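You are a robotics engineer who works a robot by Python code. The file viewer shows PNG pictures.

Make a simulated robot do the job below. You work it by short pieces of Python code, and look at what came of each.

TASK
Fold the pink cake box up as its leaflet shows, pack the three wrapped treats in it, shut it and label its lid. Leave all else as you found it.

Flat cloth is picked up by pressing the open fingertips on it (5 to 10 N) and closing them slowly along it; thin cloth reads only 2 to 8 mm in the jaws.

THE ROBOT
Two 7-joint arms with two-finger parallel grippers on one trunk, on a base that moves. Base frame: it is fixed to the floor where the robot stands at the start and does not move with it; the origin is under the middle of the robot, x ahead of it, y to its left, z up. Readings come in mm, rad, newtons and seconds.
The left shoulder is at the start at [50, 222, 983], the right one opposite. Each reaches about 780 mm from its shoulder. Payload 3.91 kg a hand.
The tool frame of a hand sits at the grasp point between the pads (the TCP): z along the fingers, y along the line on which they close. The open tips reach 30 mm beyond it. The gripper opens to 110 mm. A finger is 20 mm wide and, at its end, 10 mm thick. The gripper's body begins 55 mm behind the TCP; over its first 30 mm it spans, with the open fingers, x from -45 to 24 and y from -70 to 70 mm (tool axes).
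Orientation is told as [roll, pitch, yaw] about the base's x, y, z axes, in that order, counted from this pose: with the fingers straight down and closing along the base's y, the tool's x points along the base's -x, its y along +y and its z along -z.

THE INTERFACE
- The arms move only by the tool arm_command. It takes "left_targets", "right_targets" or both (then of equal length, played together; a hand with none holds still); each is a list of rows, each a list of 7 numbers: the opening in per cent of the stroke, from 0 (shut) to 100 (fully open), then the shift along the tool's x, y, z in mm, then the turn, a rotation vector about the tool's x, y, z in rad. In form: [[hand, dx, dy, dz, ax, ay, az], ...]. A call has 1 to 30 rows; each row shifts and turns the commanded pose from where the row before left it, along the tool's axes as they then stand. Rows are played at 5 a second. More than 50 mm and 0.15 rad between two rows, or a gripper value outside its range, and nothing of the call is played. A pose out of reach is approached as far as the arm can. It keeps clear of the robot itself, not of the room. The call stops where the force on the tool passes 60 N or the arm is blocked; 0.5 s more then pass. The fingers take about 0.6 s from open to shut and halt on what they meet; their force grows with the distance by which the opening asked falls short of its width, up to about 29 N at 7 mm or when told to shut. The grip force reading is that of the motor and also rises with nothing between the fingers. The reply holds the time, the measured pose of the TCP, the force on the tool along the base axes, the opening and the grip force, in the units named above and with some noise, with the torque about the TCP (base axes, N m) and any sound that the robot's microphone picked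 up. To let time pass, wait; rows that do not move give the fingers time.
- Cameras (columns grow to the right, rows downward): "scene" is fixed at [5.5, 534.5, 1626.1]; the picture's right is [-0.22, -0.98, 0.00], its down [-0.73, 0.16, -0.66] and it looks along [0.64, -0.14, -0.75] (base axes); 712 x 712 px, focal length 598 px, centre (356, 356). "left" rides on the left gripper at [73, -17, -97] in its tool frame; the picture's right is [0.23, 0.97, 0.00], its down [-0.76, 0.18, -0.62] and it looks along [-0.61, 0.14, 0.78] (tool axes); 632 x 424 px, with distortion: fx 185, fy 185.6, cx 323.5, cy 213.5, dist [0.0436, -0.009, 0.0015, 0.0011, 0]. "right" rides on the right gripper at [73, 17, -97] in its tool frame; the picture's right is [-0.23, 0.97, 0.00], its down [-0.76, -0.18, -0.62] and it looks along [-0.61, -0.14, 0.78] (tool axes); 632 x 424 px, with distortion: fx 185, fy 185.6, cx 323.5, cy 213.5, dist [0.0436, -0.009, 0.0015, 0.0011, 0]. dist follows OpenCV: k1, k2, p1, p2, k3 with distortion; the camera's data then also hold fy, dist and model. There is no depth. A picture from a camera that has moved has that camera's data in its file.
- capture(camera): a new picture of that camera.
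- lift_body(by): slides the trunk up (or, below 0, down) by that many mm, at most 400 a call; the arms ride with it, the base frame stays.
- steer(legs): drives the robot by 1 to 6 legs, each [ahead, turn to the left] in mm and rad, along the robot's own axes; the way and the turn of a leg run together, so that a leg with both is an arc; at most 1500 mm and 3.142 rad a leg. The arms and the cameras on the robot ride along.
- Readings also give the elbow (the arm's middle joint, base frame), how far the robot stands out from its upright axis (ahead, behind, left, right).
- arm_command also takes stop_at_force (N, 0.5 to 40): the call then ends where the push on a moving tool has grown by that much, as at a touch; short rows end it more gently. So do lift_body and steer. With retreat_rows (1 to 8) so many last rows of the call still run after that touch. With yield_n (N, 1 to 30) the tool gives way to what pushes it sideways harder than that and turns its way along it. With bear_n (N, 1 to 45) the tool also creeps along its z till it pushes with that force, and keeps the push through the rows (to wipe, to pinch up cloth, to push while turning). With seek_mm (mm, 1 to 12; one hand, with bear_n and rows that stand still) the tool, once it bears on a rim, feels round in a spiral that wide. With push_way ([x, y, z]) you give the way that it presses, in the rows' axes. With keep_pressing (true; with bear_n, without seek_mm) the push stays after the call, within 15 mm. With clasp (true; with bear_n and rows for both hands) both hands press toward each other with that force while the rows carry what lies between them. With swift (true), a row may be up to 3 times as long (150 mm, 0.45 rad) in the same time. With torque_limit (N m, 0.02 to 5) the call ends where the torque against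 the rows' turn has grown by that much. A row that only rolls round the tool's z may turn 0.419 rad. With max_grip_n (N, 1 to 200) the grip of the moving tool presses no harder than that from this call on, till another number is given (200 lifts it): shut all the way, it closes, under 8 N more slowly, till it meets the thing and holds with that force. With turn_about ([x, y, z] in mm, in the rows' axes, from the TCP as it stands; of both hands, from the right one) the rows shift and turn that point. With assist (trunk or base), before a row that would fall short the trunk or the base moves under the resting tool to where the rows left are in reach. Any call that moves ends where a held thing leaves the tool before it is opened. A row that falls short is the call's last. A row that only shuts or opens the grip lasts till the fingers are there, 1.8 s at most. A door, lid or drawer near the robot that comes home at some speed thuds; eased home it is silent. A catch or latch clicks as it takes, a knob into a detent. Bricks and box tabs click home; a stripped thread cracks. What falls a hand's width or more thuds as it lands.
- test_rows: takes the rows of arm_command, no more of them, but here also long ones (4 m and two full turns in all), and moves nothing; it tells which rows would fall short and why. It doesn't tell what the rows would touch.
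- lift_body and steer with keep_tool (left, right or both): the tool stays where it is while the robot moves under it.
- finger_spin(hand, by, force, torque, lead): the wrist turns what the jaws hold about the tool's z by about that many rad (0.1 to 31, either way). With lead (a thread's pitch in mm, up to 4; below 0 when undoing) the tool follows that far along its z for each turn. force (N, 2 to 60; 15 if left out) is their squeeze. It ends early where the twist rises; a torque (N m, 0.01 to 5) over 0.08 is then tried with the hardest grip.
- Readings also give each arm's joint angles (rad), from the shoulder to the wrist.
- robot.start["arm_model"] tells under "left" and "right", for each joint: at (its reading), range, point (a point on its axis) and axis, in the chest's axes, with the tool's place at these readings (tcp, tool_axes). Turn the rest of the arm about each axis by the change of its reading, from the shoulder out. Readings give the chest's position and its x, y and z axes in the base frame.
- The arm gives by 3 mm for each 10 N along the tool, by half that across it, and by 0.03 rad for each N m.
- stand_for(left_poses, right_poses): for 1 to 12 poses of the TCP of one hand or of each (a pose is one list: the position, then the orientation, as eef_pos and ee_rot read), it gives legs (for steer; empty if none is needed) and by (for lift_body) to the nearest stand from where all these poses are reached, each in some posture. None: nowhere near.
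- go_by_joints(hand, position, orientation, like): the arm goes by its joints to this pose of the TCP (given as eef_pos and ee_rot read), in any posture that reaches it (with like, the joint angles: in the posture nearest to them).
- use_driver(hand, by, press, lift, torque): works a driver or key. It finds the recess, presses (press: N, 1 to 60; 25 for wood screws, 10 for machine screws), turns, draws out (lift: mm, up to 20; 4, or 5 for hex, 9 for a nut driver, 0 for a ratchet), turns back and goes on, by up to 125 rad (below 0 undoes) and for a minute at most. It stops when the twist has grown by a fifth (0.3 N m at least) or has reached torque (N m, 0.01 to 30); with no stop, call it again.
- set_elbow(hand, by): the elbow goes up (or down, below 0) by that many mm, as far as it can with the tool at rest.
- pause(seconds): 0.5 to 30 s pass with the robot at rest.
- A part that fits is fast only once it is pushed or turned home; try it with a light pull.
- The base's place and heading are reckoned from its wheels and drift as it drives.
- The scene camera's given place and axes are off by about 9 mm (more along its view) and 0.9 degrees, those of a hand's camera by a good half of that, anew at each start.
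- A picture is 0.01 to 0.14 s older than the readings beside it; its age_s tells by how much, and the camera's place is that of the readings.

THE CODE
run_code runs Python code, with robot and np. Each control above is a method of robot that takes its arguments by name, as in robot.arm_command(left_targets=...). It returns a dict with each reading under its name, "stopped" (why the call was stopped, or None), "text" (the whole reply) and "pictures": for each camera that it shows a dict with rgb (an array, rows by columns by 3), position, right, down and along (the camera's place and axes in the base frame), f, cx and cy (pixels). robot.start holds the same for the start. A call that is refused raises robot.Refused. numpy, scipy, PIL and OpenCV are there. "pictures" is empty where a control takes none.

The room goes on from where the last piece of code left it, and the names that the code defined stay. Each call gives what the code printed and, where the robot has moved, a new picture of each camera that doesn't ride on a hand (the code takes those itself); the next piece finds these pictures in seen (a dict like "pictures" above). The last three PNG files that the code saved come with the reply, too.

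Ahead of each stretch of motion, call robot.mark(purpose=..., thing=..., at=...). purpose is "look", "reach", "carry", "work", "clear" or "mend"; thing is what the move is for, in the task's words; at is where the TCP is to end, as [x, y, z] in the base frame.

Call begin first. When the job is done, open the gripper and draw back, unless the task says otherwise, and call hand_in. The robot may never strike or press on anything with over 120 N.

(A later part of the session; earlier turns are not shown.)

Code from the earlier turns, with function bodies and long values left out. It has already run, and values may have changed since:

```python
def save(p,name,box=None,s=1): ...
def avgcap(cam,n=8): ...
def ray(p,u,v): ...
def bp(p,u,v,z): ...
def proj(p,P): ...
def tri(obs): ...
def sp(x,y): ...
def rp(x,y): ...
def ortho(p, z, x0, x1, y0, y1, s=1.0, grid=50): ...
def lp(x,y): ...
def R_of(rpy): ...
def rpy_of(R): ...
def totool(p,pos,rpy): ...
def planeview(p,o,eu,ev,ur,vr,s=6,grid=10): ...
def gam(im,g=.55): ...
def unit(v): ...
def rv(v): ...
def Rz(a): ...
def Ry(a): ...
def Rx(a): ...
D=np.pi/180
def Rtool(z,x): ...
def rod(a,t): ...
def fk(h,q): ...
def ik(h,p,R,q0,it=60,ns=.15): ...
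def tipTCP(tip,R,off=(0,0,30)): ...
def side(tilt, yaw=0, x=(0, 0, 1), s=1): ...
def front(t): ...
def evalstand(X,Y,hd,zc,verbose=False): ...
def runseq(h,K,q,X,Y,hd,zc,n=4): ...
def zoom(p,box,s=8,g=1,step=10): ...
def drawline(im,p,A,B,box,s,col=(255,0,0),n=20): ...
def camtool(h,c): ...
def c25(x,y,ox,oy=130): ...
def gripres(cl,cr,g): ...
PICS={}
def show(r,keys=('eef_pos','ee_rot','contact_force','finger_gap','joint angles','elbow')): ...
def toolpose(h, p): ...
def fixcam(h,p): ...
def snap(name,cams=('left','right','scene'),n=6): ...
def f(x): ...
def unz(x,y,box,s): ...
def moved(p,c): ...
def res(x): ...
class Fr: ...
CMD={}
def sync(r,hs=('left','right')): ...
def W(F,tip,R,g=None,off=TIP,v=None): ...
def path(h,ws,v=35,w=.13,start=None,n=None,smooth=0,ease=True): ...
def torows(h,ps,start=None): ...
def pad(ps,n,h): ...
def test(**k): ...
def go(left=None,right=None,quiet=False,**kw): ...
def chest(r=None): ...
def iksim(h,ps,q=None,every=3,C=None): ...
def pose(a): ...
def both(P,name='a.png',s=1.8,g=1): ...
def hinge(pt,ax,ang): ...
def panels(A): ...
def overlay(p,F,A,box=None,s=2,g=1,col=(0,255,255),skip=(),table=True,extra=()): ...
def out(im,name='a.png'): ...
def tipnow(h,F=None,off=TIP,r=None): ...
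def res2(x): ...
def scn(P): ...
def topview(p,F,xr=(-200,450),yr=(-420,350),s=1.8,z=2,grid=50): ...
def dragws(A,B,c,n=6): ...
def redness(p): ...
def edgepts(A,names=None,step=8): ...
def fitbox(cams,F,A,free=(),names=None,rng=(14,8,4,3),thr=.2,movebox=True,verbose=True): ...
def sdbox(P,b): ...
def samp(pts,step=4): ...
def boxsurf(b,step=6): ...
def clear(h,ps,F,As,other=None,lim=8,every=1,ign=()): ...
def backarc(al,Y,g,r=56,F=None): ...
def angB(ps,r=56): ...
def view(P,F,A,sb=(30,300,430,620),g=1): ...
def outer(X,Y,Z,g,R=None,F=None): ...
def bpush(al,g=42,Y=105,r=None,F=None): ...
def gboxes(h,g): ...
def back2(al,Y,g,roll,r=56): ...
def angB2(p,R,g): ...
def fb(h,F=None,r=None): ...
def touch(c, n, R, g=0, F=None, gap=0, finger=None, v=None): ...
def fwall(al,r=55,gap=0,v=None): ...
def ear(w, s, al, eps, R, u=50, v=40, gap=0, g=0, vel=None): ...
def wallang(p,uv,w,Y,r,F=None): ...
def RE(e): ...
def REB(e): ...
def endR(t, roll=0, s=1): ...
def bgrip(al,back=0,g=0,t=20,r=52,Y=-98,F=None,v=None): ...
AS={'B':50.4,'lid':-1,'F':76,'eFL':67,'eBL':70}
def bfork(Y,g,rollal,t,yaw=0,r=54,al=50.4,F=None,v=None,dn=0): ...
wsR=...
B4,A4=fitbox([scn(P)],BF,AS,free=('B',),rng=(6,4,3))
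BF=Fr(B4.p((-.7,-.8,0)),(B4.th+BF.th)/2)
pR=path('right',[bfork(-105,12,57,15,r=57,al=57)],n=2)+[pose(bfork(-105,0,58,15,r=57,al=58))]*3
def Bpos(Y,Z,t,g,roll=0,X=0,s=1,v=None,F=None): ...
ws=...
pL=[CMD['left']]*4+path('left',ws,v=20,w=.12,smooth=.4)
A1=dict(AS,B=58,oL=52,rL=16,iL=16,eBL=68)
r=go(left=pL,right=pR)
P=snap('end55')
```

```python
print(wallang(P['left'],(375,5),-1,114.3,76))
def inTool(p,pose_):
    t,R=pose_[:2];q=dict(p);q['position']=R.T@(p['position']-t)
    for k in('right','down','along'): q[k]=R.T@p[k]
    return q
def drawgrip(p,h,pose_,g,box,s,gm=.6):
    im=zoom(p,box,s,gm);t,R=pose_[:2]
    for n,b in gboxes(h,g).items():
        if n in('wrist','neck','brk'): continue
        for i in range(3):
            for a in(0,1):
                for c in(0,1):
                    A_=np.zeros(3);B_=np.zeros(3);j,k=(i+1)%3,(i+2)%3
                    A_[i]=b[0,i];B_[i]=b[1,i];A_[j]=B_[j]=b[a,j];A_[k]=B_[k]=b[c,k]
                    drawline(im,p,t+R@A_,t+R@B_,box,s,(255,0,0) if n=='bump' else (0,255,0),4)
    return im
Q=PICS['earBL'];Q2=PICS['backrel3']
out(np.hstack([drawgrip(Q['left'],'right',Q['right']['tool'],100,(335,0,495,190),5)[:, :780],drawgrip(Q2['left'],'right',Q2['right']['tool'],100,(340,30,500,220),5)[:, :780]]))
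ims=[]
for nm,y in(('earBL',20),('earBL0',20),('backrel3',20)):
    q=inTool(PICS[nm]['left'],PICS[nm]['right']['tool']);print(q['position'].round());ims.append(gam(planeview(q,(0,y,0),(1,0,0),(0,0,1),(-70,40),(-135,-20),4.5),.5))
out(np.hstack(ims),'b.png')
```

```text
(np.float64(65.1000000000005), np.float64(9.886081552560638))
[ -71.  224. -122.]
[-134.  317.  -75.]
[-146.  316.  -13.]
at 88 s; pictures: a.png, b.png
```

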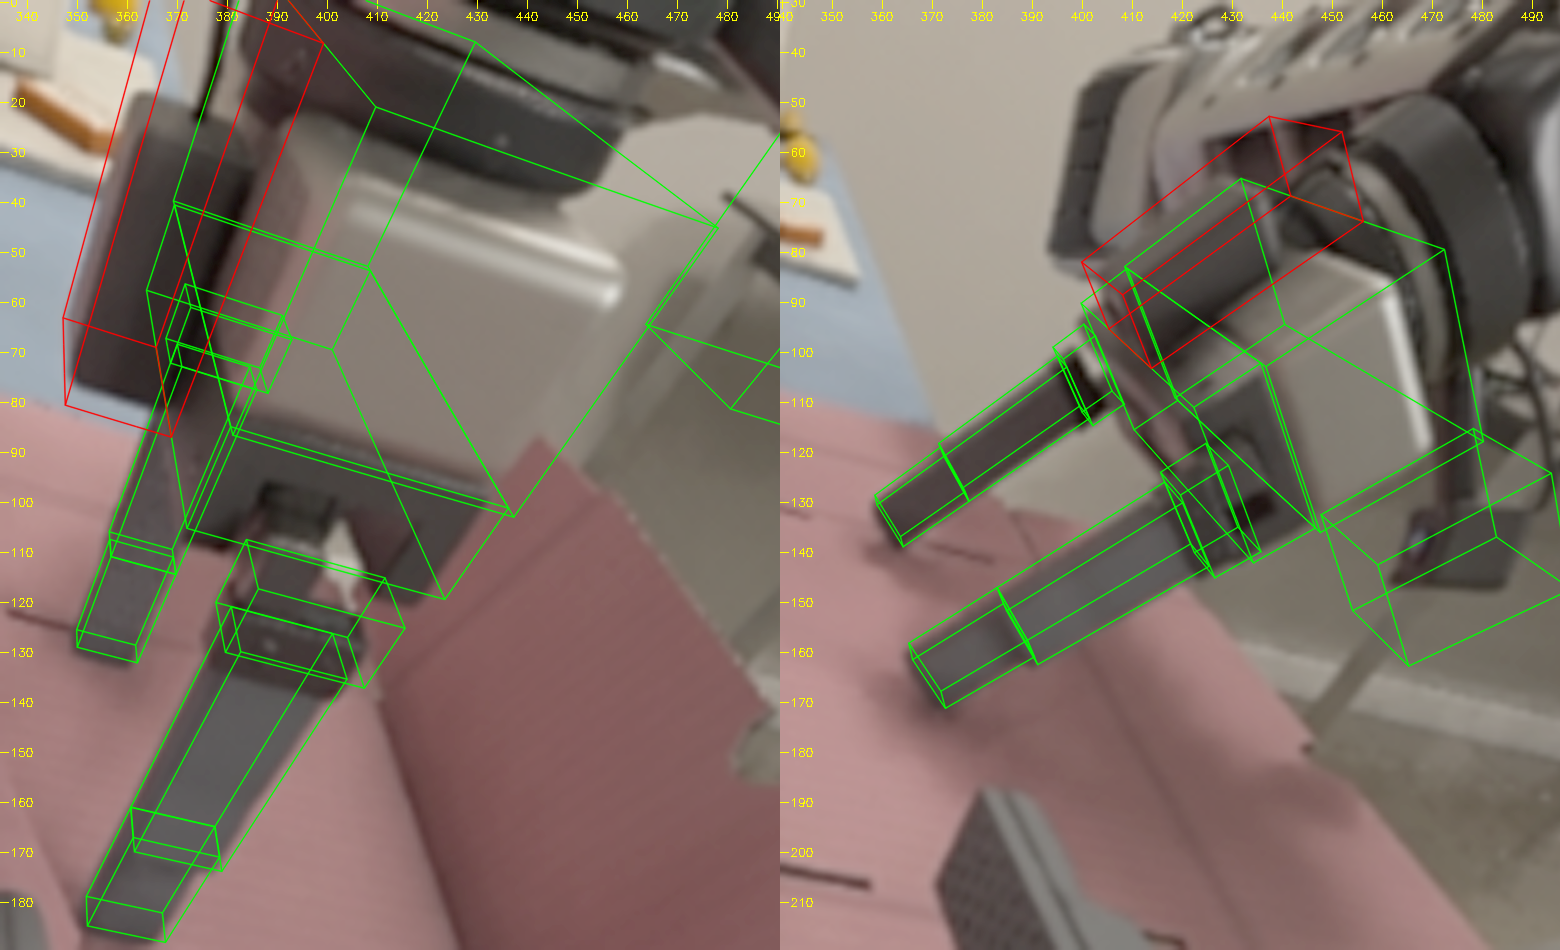

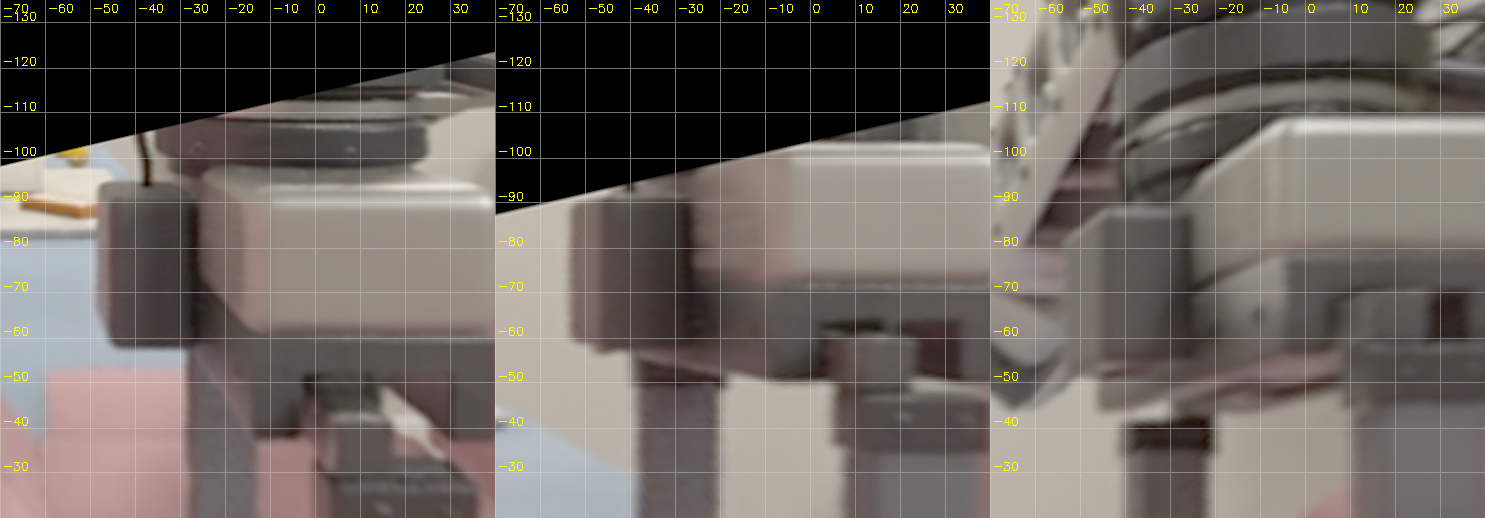

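```python
_gb=gboxes
def gboxes(h,g):
    B=_gb(h,g);B['bump']=np.array([[-45,-17,-95],[-24,17,-58.]]);B['body']=np.array([[-24,-58,-98],[24,58,-70.]]);return B
def fwd(t,yaw=0,s=1):
    # pointing toward the back, t below level, yawed inward by yaw, camera up
    return Rtool((np.cos(t*D)*np.cos(yaw*D),-s*np.cos(t*D)*np.sin(yaw*D),-np.sin(t*D)),(0,0,1))
wsa=[Bpos(200,105,10,30,25,X=-10),W(BF,(-35,205,70),side(5,25),0),W(BF,(-45,188,58),side(2,55),0),W(BF,(-42,160,66),fwd(0,15),0),W(BF,(-38,128,72),fwd(0),0),W(BF,(7,128,80),fwd(0),0),W(BF,(7,126,108),fwd(0),0),W(BF,(7,80,100),fwd(0),0),W(BF,(10,98,68),fwd(16),35),W(BF,(12,113.5,60),fwd(20),8)]
pa=path('left',wsa,v=25,w=.14,smooth=.5);print(len(pa))
C0=chest()
for dz in(70,130):
    C1=Fr(C0.o+[0,0,dz],C0.th);print('dz',dz)
    iksim('left',pa,C=C1,every=4)
    sh=lambda ps:[(p-[0,0,dz],R,g) for p,R,g in ps]
    pr=[pose(bfork(-105,0,a,15,r=57,al=a)) for a in(58,58,70,86)]
    test(left=sh([CMD['left']]+pa),right=sh(pr))
```

```text
29
dz 70
0 [ 0.78  1.09 -0.98  1.66 -0.52  1.08 -3.  ] 2.8 0.0 elbow [-277.  505.  172.]
4 [ 0.53  1.17 -0.81  1.71 -0.42  1.05 -2.62] 0.0 0.38 elbow [-313.  515.  167.]
8 [ 0.29  1.25 -0.71  1.86 -0.24  0.81 -2.32] 0.0 0.65 elbow [-347.  525.  176.]
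12 [-0.04  1.35 -0.54  2.09  0.1   0.46 -2.27] 0.0 0.42 elbow [-378.  534.  196.]
16 [-0.53  0.65 -0.18  2.39 -0.16 -0.14 -2.55] 0.0 0.12 elbow [-493.  421.   57.]
20 [-0.51 -0.06 -0.52  2.32 -1.16 -0.45 -2.33] 0.0 0.19 elbow [-515.  216.    5.]
24 [-0.12  0.1  -0.76  2.25 -1.1  -0.89 -2.27] 0.0 0.26 elbow [-408.  260.  -25.]
28 [ 0.08  0.22 -0.78  2.32 -0.63 -1.32 -2.41] 0.0 0.19 elbow [-350.  298.  -19.]
test: left hand would fall short: row 22 (row 22: the arm would meet the robot's body; short by 8.0 mm and 0.035 rad; another posture of the arm reaches the last pose; with assist the robot looks for a place from which the rows are in reach)
dz 130
0 [ 0.52  0.94 -0.73  1.55 -0.71  1.17 -3.  ] 8.1 0.0 elbow [-286.  480.  178.]
4 [ 0.29  0.96 -0.55  1.58 -0.65  1.17 -2.61] 0.0 0.4 elbow [-323.  485.  165.]
8 [ 0.06  1.   -0.44  1.71 -0.55  0.94 -2.22] 0.0 0.78 elbow [-363.  491.  165.]
12 [-0.21  1.04 -0.34  1.93 -0.42  0.57 -1.96] 0.0 0.58 elbow [-406.  499.  176.]
16 [-0.55  0.53 -0.2   2.19 -0.64  0.06 -2.18] 0.0 0.32 elbow [-507.  390.  101.]
20 [-0.68 -0.4  -0.24  2.14 -1.11  0.09 -2.53] 11.7 0.0 elbow [-540.  121.  109.]
24 [-0.33 -0.04 -0.59  2.09 -1.34 -0.55 -2.09] 0.0 0.36 elbow [-465.  220.   46.]
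28 [-0.1   0.19 -0.7   2.18 -0.74 -1.06 -2.34] 0.0 0.33 elbow [-400.  289.   37.]
test: every row is in reach
at 88 s; pictures: scene
```

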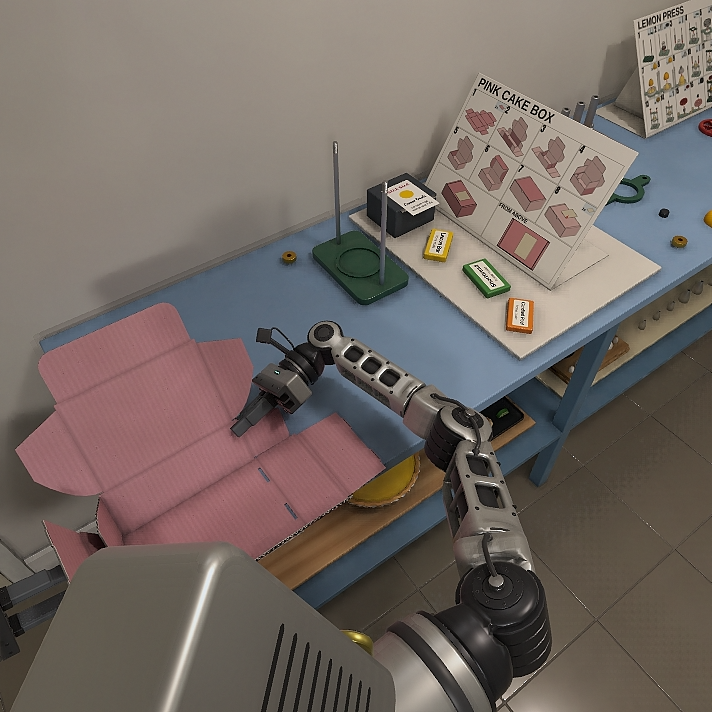

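```python
def Bin(X,Y,Z,t,g,roll,yaw=0,s=1,v=None,F=None):
    return W(F or BF,(X,s*Y,Z),Rz(s*yaw*D)@endR(t,roll,s),g,(0,-s*g*.55,30),v)
gA=76.5/np.cos(14*D)/1.1
ws=[Bin(-2,184,96,13,60,35,5),Bin(-8,176,62,15,95,78,11),Bin(-10,152,57,15,100,90,14),Bin(-10,120.8,54,15,100,90,14,v=12),Bin(1,120.8,54,15,gA,90,14,v=6)]
pL=path('left',ws,v=20,w=.14,smooth=.4);print(len(pL))
pR=[CMD['right']]*12+path('right',[bfork(-105,0,a,15,r=57,al=a) for a in(65,72,80,88)],n=7)
for i,(p,R,g) in enumerate(pL): print(i,np.round(BF.inv(p+R@np.array([0,-g*.55,30]))),np.round(BF.inv(p+R@np.array([0,g*.55,30]))))
As=[]
for p,R,g in pL:
    b=BF.inv(p+R@np.array([10,-g*.55,30]));As.append(dict(AS,B=58,F=63,oL=max(55,np.degrees(np.arctan2(b[2],b[1]-118))),rL=5,iL=5,eFL=80,eBL=80))
clear('left',pL,BF,As,lim=6)
test(left=pL,right=pR)
```

```text
20
0 [ -1. 173. 113.] [ -8. 182.  66.]
1 [ -2. 176. 108.] [-16. 186.  58.]
2 [ -3. 179. 104.] [-25. 189.  52.]
3 [ -2. 182.  99.] [-34. 191.  46.]
4 [ -3. 183.  95.] [-45. 192.  42.]
5 [ -5. 181.  90.] [-59. 187.  38.]
6 [ -7. 180.  85.] [-72. 183.  36.]
7 [ -8. 178.  79.] [-84. 177.  36.]
8 [ -8. 177.  73.] [-95. 172.  37.]
9 [ -8. 176.  66.] [-105.  165.   39.]
10 [ -9. 169.  61.] [-112.  152.   45.]
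11 [-10. 155.  58.] [-116.  130.   55.]
12 [-10. 143.  56.] [-117.  116.   56.]
13 [-10. 131.  55.] [-117.  105.   55.]
14 [ -9. 122.  54.] [-116.   95.   54.]
15 [ -7. 121.  54.] [-107.   96.   54.]
16 [ -5. 121.  54.] [-98.  98.  54.]
17 [ -3. 121.  54.] [-89.  99.  54.]
18 [ -0. 121.  54.] [-80. 101.  54.]
19 [  1. 121.  54.] [-76. 102.  54.]
0 [ -4. 177.  89.] {'f-:iL': 3.7}
1 [ -9. 181.  83.] {'f-:iL': 3.4}
2 [-14. 184.  78.] {'f-:iL': 3.1}
3 [-18. 187.  73.] {'f-:iL': 3.0}
4 [-24. 187.  68.] {'f-:iL': 3.1}
5 [-32. 184.  64.] {'f-:iL': 3.1}
6 [-39. 181.  61.] {'f-:iL': 2.8}
7 [-46. 178.  58.] {'f-:iL': 2.8}
8 [-52. 174.  55.] {'f-:iL': 2.7}
9 [-56. 171.  53.] {'f-:iL': 4.8}
10 [-60. 160.  53.] {'f-:oL': 5.3, 'f-:rL': 1.4, 'f-:iL': 1.4}
11 [-63. 143.  56.] {'f-:oL': 1.1, 'f-:rL': 2.4}
12 [-63. 130.  56.] {'f+:F': 5.3, 'f+:eFL': 5.4, 'f-:oL': 0.6}
13 [-63. 118.  55.] {'f+:F': 5.8, 'f-:oL': 0.8}
14 [-62. 109.  54.] {'f+:F': 5.4, 'f-:eFL': 5.7, 'f-:oL': 0.6}
15 [-57. 108.  54.] {'f+:F': -1.7, 'f+:eFL': 0.3, 'f-:oL': 0.5}
16 [-52. 109.  54.] {'f+:F': -6.0, 'f+:eFL': -5.3, 'f-:oL': 0.5}
17 [-46. 110.  54.] {'f+:F': -2.6, 'f+:eFL': -5.4, 'f-:oL': 0.5}
18 [-40. 111.  54.] {'f+:F': 4.9, 'f+:eFL': -6.0, 'f+:oL': 5.8, 'f-:oL': 0.6}
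19 [-37. 111.  54.] {'f+:eFL': -5.6, 'f+:oL': 1.2, 'f-:oL': 0.6}
test: every row is in reach
at 88 s; pictures: scene
```

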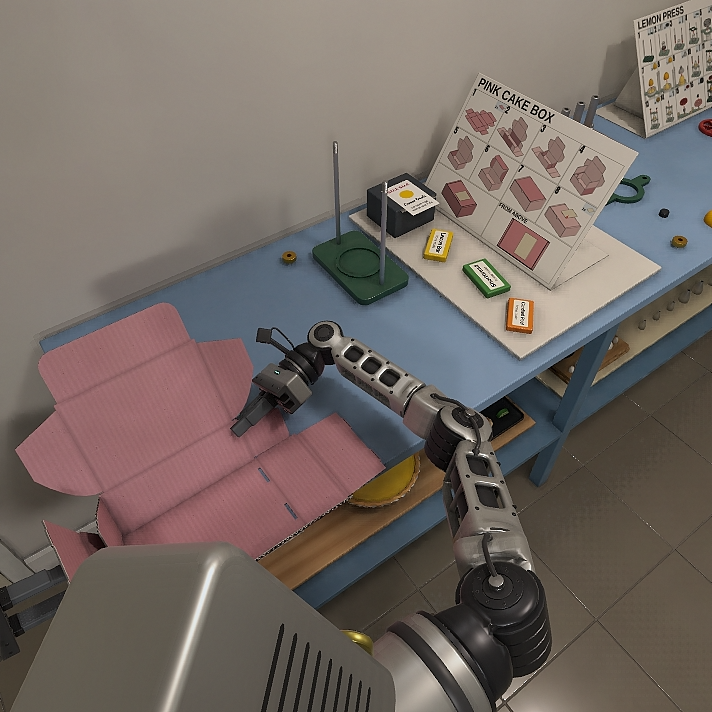

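```python
ws=[Bin(-2,184,96,13,60,35,5),Bin(-8,176,64,15,95,74,11),Bin(-10,152,60,15,100,80,14),Bin(-10,121.5,58,15,100,81,14,v=12),Bin(1,121.2,57,15,gA,88,14,v=6)]
pL=path('left',ws,v=20,w=.14,smooth=.4)
pR=[CMD['right']]*(len(pL)-7)+path('right',[bfork(-105,0,a,15,r=57,al=a) for a in(65,72,80,88)],n=7)
robot.mark(purpose='work',thing='pink cake box',at=pL[-1][0].tolist())
r=go(left=pL,right=pR);print(fb('left'),fb('right'),r['right_grasp_force'])
P=snap('upright')
A1=dict(B=88,lid=0,F=90,oL=90,rL=5,iL=5,eFL=90,eBL=90)
view(P,BF,A1,sb=(0,260,400,620))
```

```text
t 92.1 stopped: None
  left eef_pos=[366.5, 764.1, 842.9] ee_rot=[-0.109, 1.299, 2.114] contact_force=[-2.6, 1.1, -0.9] finger_gap=79.0 joint angles=[1.237, 1.26, -1.531, 2.161, -0.527, 0.41, -1.405] elbow=[-0.5, 1028.3, 947.9]
  right eef_pos=[591.7, 559.2, 849.2] ee_rot=[-0.152, 1.312, -1.313] contact_force=[-0.7, -0.6, 6.9] finger_gap=2.5 joint angles=[0.979, 0.836, -0.894, 1.339, 2.414, -1.267, 1.81] elbow=[442.7, 202.8, 876.5]
   left joints allow a turn about the tool's z of [2.094, -5.411]
   right joints allow a turn about the tool's z of [1.396, -5.061]
   robot x, y, heading [55.6, 509.6, 0.412]
   stands out [565.0, 293.0, 562.0, 503.0]
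   chest position [57.0, 509.3, 983.1]
   left measured-commanded [-1.7  1.8 -1.9] 0.01
   right measured-commanded [ 2.  -0.3  2.1] 0.008
(array([-1.9,  2. , -0.9]), array([-0.04, -0.01,  0.01])) (array([-0.9, -0.3,  6.9]), array([ 0.08,  0.17, -0.19])) 29.3
at 92 s; pictures: scene, a.png, b.png
```

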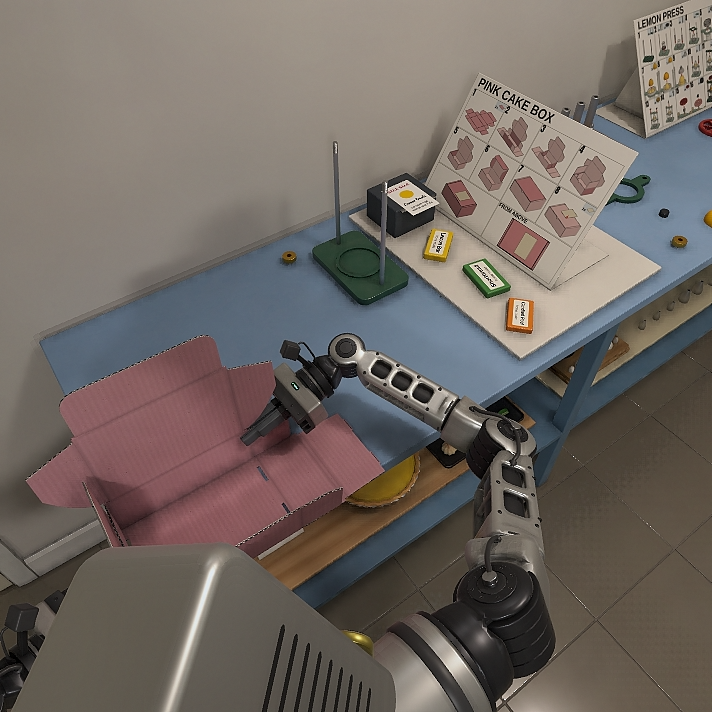

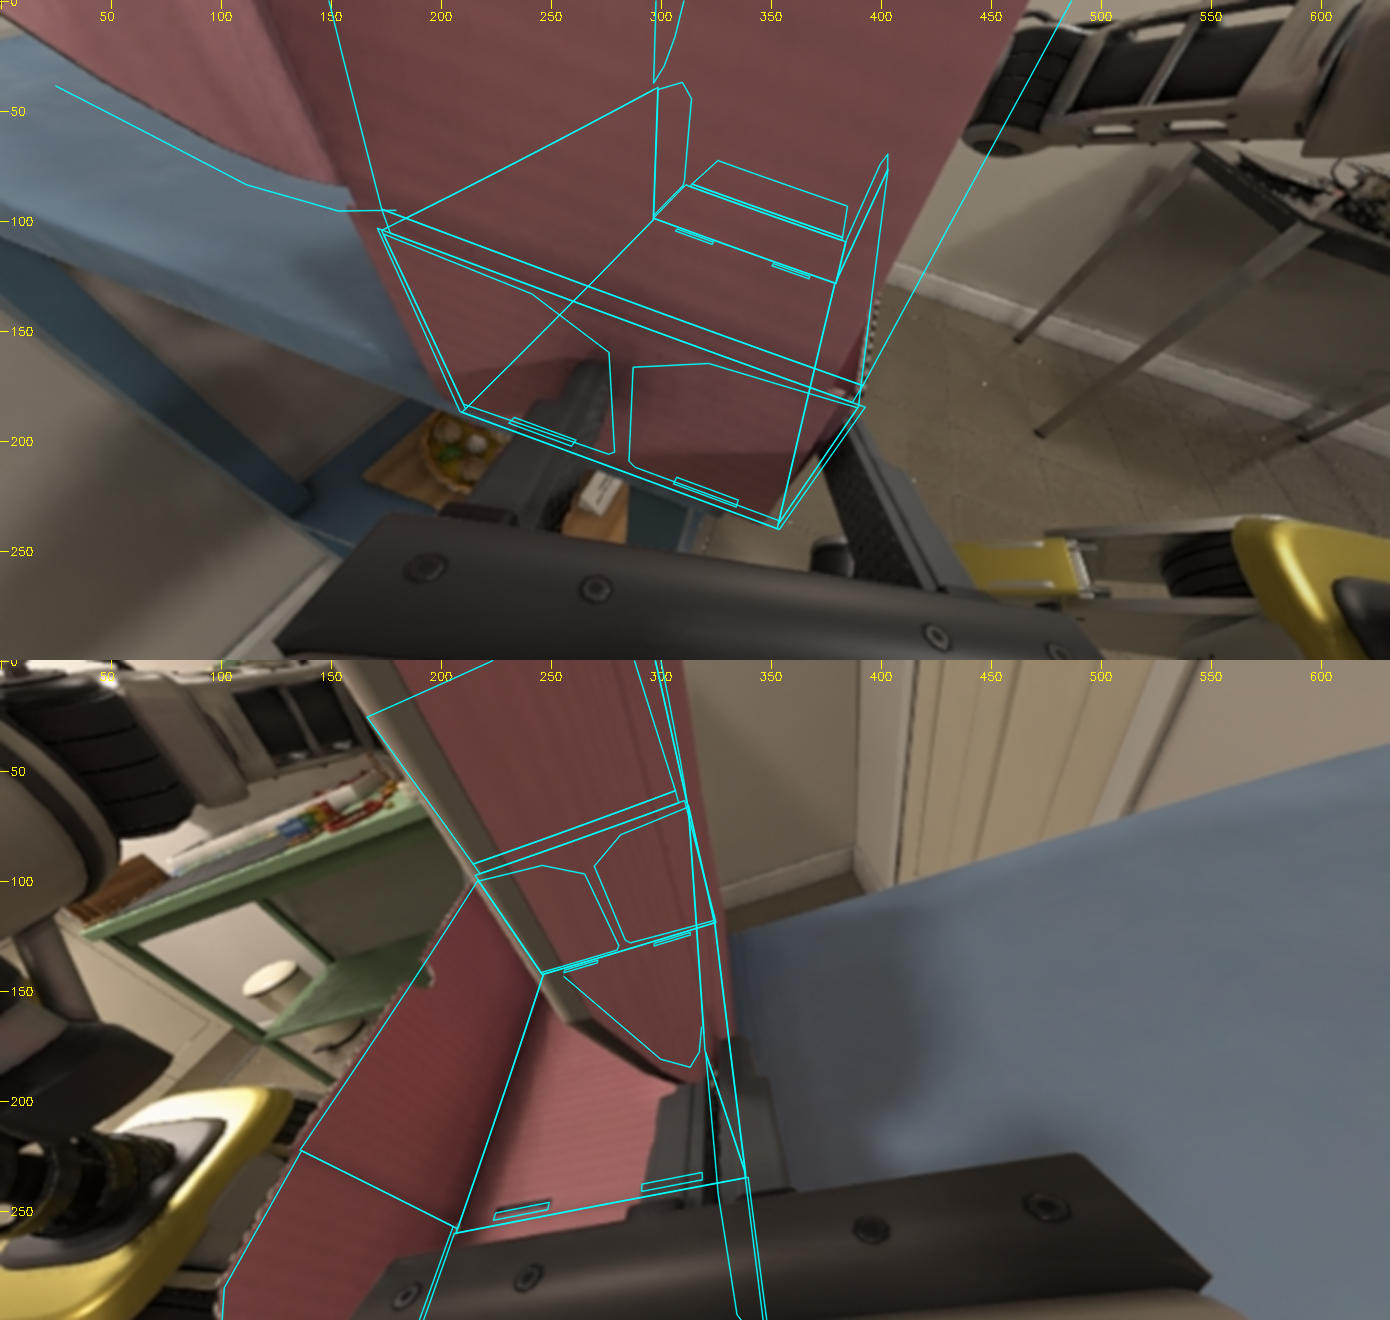

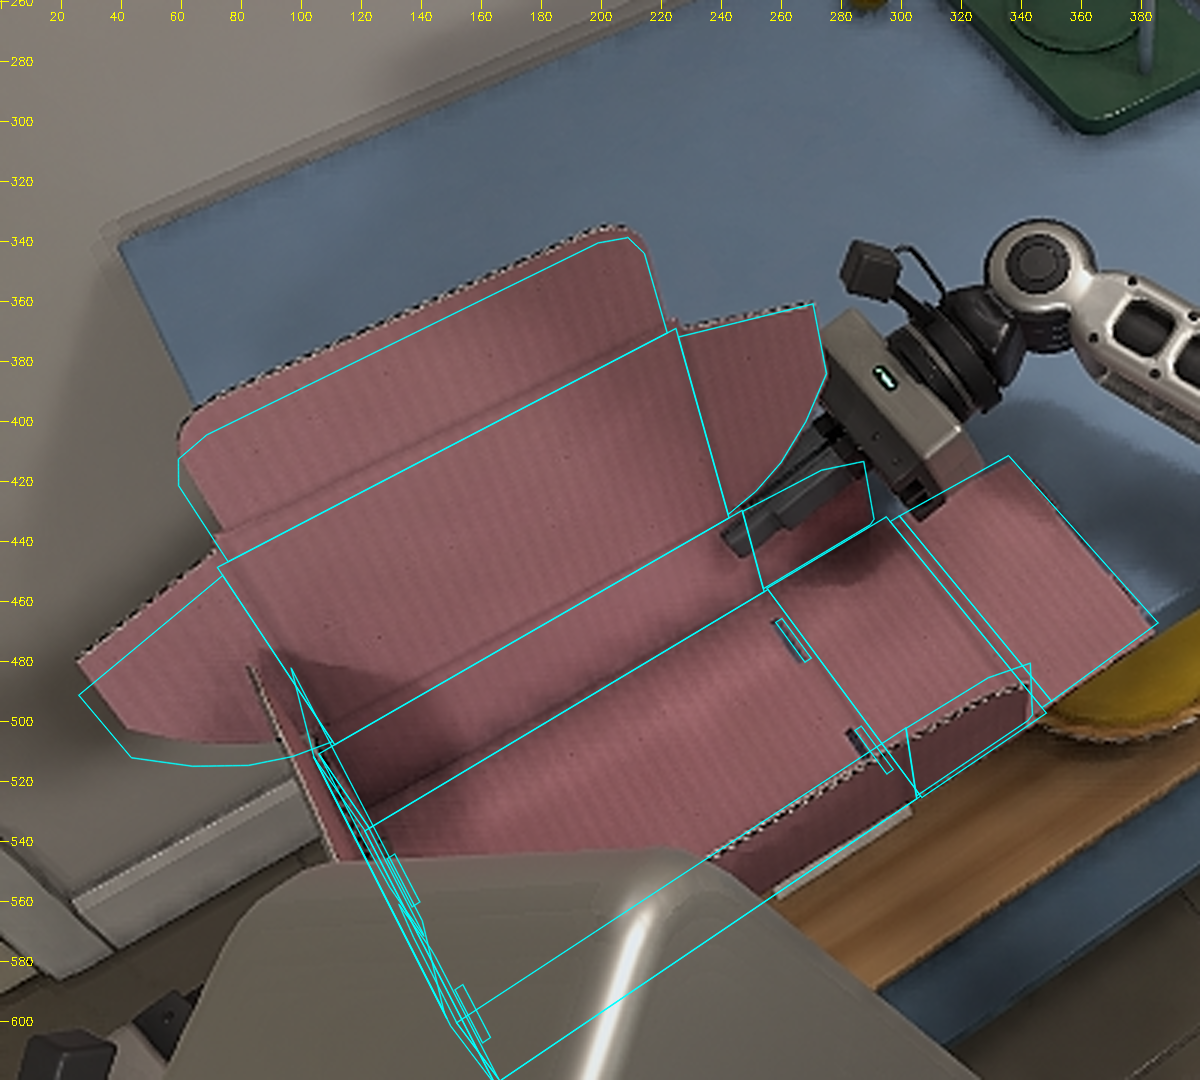

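```python
B4,A4=fitbox([scn(P),P['right'],P['left']],BF,dict(A1,F=85,rL=0,iL=0),free=('B','F','oL','rL','lid'),names=('F','lid','tuck','dL','dR','oL','iL','oR','iR','eFR','B'),rng=(10,6,4,3))
print(BF.inv(B4.o),(B4.th-BF.th)/D)
out(overlay(P['left'],B4,A4,(100,0,500,270),3.6,.8,table=False))
out(overlay(scn(P),B4,A4,(20,320,400,580),4,table=False),'b.png')
```

```text
fit [ 4.9 -0.5  0. ] -1.04 {'B': np.float64(87.0), 'F': np.float64(85.2), 'oL': np.float64(72.9), 'rL': np.float64(19.4), 'lid': np.float64(-0.3)} [123, 40, 23] 0.55
[5.16156029 0.80194983 0.        ] -2.1607172915711073
at 92 s; pictures: a.png, b.png
```

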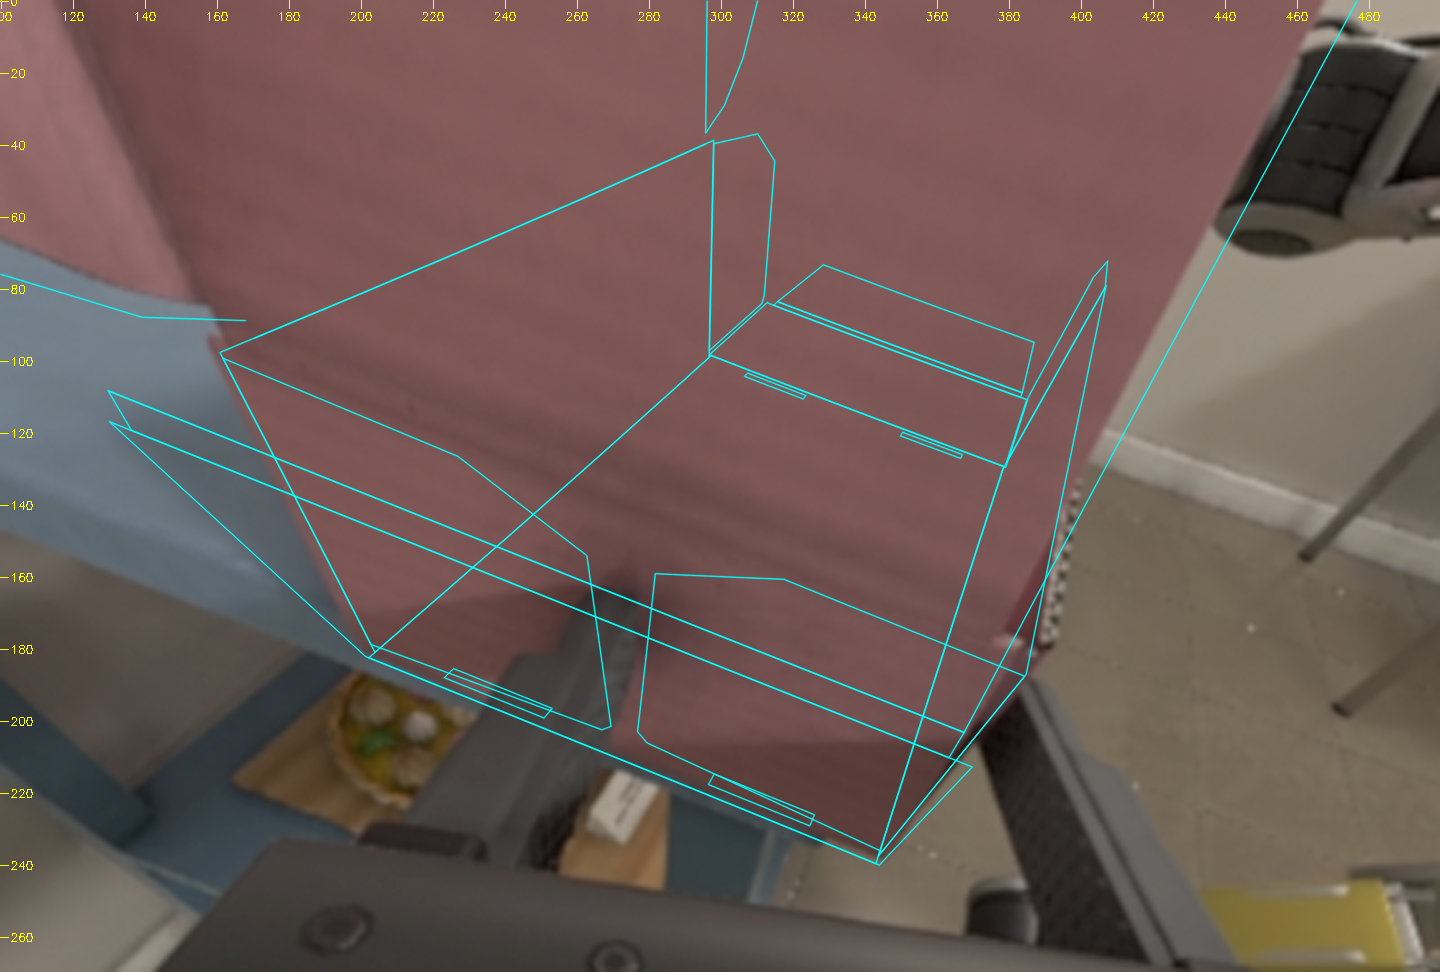

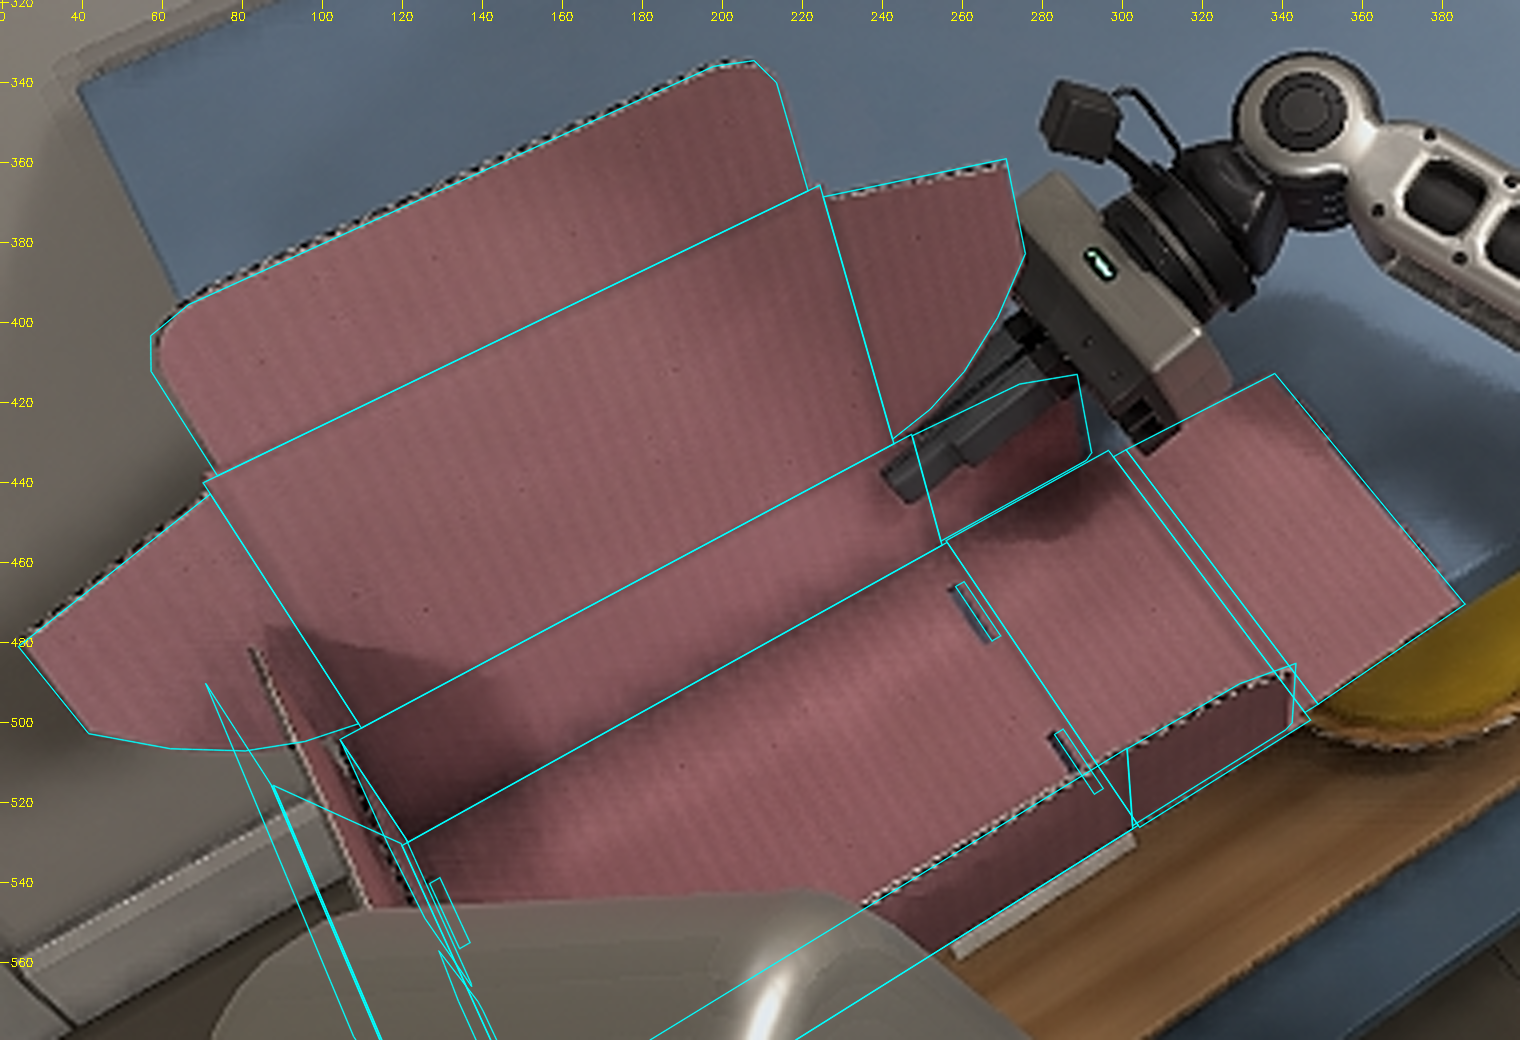

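```python
def Ain(X,Y,Z,t,gap,roll=0,yaw=0,s=1,v=None,F=None):
    g=gap/1.1;return W(F or BG,(X,s*Y,Z),Rz(s*yaw*D)@endR(t,roll,s),g,(0,s*g*.55,30),v)
BG=Fr(BF.p((3.5,.5,0)),BF.th-1.4*D)
ws=[Bin(4,120.2,57,15,gA-6,89,14,v=4),Bin(4,120.2,57,15,gA-6.1,89,14)]
p1=path('left',ws,n=3)
ws=[Bin(0,123,66,15,gA+3,85,4,v=12),Bin(2,124,92,16,64,58,-3),Bin(4,121,120,18,55,34,-2),Ain(-14,119.5,64,27,58,18),Ain(-8,119,62,45,58,9),Ain(-3,118.7,62,68,57,2),Ain(-2,118.5,60,90,55,0)]
p2=path('left',ws,v=14,w=.14,smooth=.4,start=p1[-1]);print(len(p2))
As=[]
for i,(p,R,g) in enumerate(p2):
    b=BG.inv(p+R@np.array([0,-g*.55,30]));a=BG.inv(p+R@np.array([0,g*.55,30]));f=max(0,np.degrees(np.arctan2(116-b[1],b[2]-80))) if b[1]<116 else 0
    As.append(dict(B=88,F=80,oL=89,rL=f/2+2,iL=f/2+2,eFL=90,eBL=90));print(i,b.round(),a.round(),round(f))
clear('left',p2,BG,As,lim=7,ign=('iL',))
test(left=p1+p2)
```

```text
20
0 [ -4. 121.  60.] [-78. 106.  57.] 0
1 [ -6. 122.  66.] [-87. 116.  59.] 0
2 [ -6. 122.  74.] [-83. 122.  57.] 0
3 [ -6. 123.  81.] [-77. 127.  56.] 0
4 [ -5. 123.  87.] [-70. 132.  56.] 0
5 [ -4. 123.  95.] [-62. 135.  57.] 0
6 [ -4. 122. 104.] [-53. 136.  62.] 0
7 [ -3. 121. 113.] [-44. 136.  67.] 0
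8 [ -2. 118. 119.] [-34. 135.  71.] 0
9 [  1. 107. 117.] [-24. 127.  68.] 14
10 [  3.  96. 114.] [-15. 121.  65.] 31
11 [  3.  88. 110.] [-12. 119.  63.] 43
12 [  2.  82. 106.] [-10. 119.  62.] 53
13 [  1.  77. 101.] [ -7. 119.  62.] 62
14 [ 0. 72. 95.] [ -6. 119.  62.] 72
15 [-1. 68. 88.] [ -4. 119.  62.] 80
16 [-1. 65. 81.] [ -3. 119.  62.] 89
17 [-1. 64. 73.] [ -3. 119.  61.] 98
18 [-2. 63. 64.] [ -2. 119.  60.] 107
19 [-2. 63. 60.] [ -2. 118.  60.] 111
0 [-41. 113.  58.] {'f+:F': -4.8, 'f+:eFL': -4.9, 'f+:oL': 1.8, 'f-:eBL': 6.2, 'f-:oL': -0.4}
1 [-46. 119.  62.] {'f+:F': -1.0, 'f+:eFL': -0.9, 'f-:oL': 0.9, 'f-:rL': 2.5}
2 [-45. 122.  65.] {'f+:F': 4.3, 'f+:eFL': 4.2, 'f+:oL': 6.7, 'f-:oL': 1.6, 'f-:rL': 0.7}
3 [-41. 125.  68.] {'f+:oL': 6.8, 'f-:oL': 3.7, 'f-:rL': 2.1}
4 [-38. 127.  72.] {'f-:oL': 5.8, 'f-:rL': 4.2}
5 [-33. 129.  76.] {'f-:rL': 6.2}
9 [-12. 117.  92.] {'f+:oL': 7.0}
10 [ -6. 108.  89.] {'f+:eFL': 4.0, 'f+:oL': 0.7}
11 [ -4. 104.  87.] {'f+:eFL': 2.9, 'f+:oL': -0.4}
12 [ -4. 101.  84.] {'f+:eFL': 2.6, 'f+:oL': -0.2}
13 [-3. 98. 81.] {'f+:eFL': 2.8, 'f+:eBL': 5.7, 'f+:oL': -0.7}
14 [-3. 95. 78.] {'f+:eFL': 2.8, 'f+:eBL': 4.8, 'f+:oL': -0.5}
15 [-2. 93. 75.] {'f+:eFL': 3.4, 'f+:eBL': 4.2, 'f+:oL': -0.4}
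16 [-2. 92. 71.] {'f+:eFL': 3.4, 'f+:eBL': 3.9, 'f+:oL': -0.1, 'f+:rL': 5.2}
17 [-2. 91. 67.] {'f+:eFL': 3.3, 'f+:eBL': 3.6, 'f+:oL': -0.2, 'f+:rL': 3.1}
18 [-2. 91. 62.] {'f+:eFL': 3.2, 'f+:eBL': 3.4, 'f+:oL': -0.2, 'f+:rL': 0.7}
19 [-2. 91. 60.] {'f+:eFL': 3.2, 'f+:eBL': 3.2, 'f+:oL': -0.6, 'f+:rL': -0.6}
test: every row is in reach
at 92 s; pictures: scene
```

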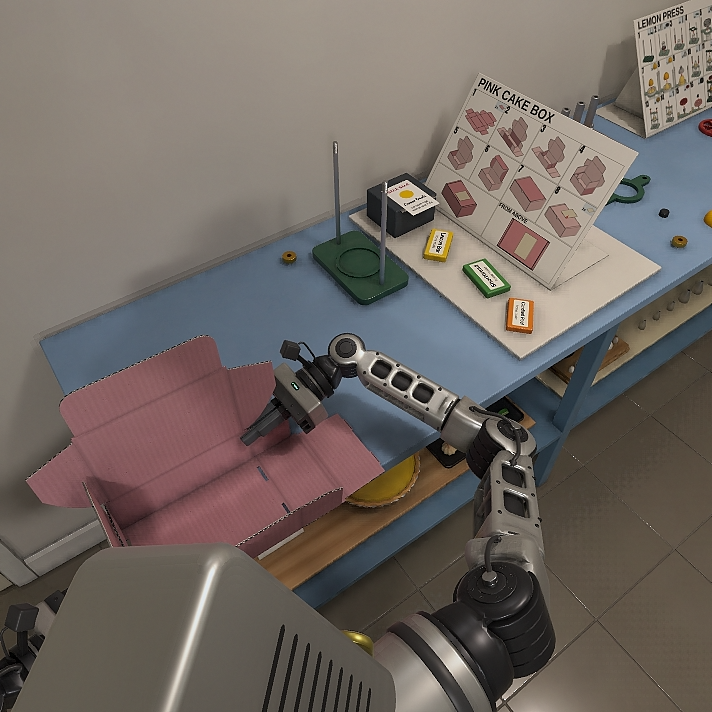

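```python
robot.mark(purpose='work',thing='pink cake box',at=p2[-1][0].tolist())
r=go(left=p1+p2);print(fb('left'),fb('right'),r['right_grasp_force'])
P=snap('wrap')
A1=dict(B=88,F=80,oL=89,rL=57,iL=57,eFL=90,eBL=90)
B4,A4=fitbox([scn(P),P['right']],BG,A1,free=('B','F'),names=('F','lid','tuck','dR','oR','iR','eFR'),rng=(10,6,4,3))
view(P,B4,A4,sb=(0,260,400,620))
```

```text
t 97.2 stopped: None
  left eef_pos=[431.5, 737.1, 871.3] ee_rot=[0.004, -0.003, 0.386] contact_force=[1.0, -0.1, 3.5] finger_gap=55.6 joint angles=[1.833, 0.415, -1.649, 1.66, -1.332, 1.581, -1.932] elbow=[222.3, 934.2, 1054.5]
  right eef_pos=[590.1, 559.0, 850.8] ee_rot=[-0.125, 1.299, -1.276] contact_force=[-0.1, 1.0, 7.4] finger_gap=2.5 joint angles=[0.99, 0.833, -0.901, 1.333, 2.402, -1.279, 1.81] elbow=[443.5, 205.7, 875.9]
   left joints allow a turn about the tool's z of [1.047, -5.411]
   robot x, y, heading [55.6, 509.6, 0.412]
   stands out [566.0, 293.0, 383.0, 502.0]
   chest position [58.2, 509.8, 983.3]
   left measured-commanded [-0.1  0.3 -0.1] 0.005
(array([ 0.9, -0.5,  3.5]), array([-0.08,  0.02,  0.03])) (array([0.3, 1. , 7.4]), array([-0.57,  0.09,  0.12])) 29.0
fit [-11.5  -3.3   0. ] 2.88 {'B': np.float64(85.7), 'F': np.float64(91.2)} [83, 30] 0.43
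at 97 s; pictures: scene, a.png, b.png
```

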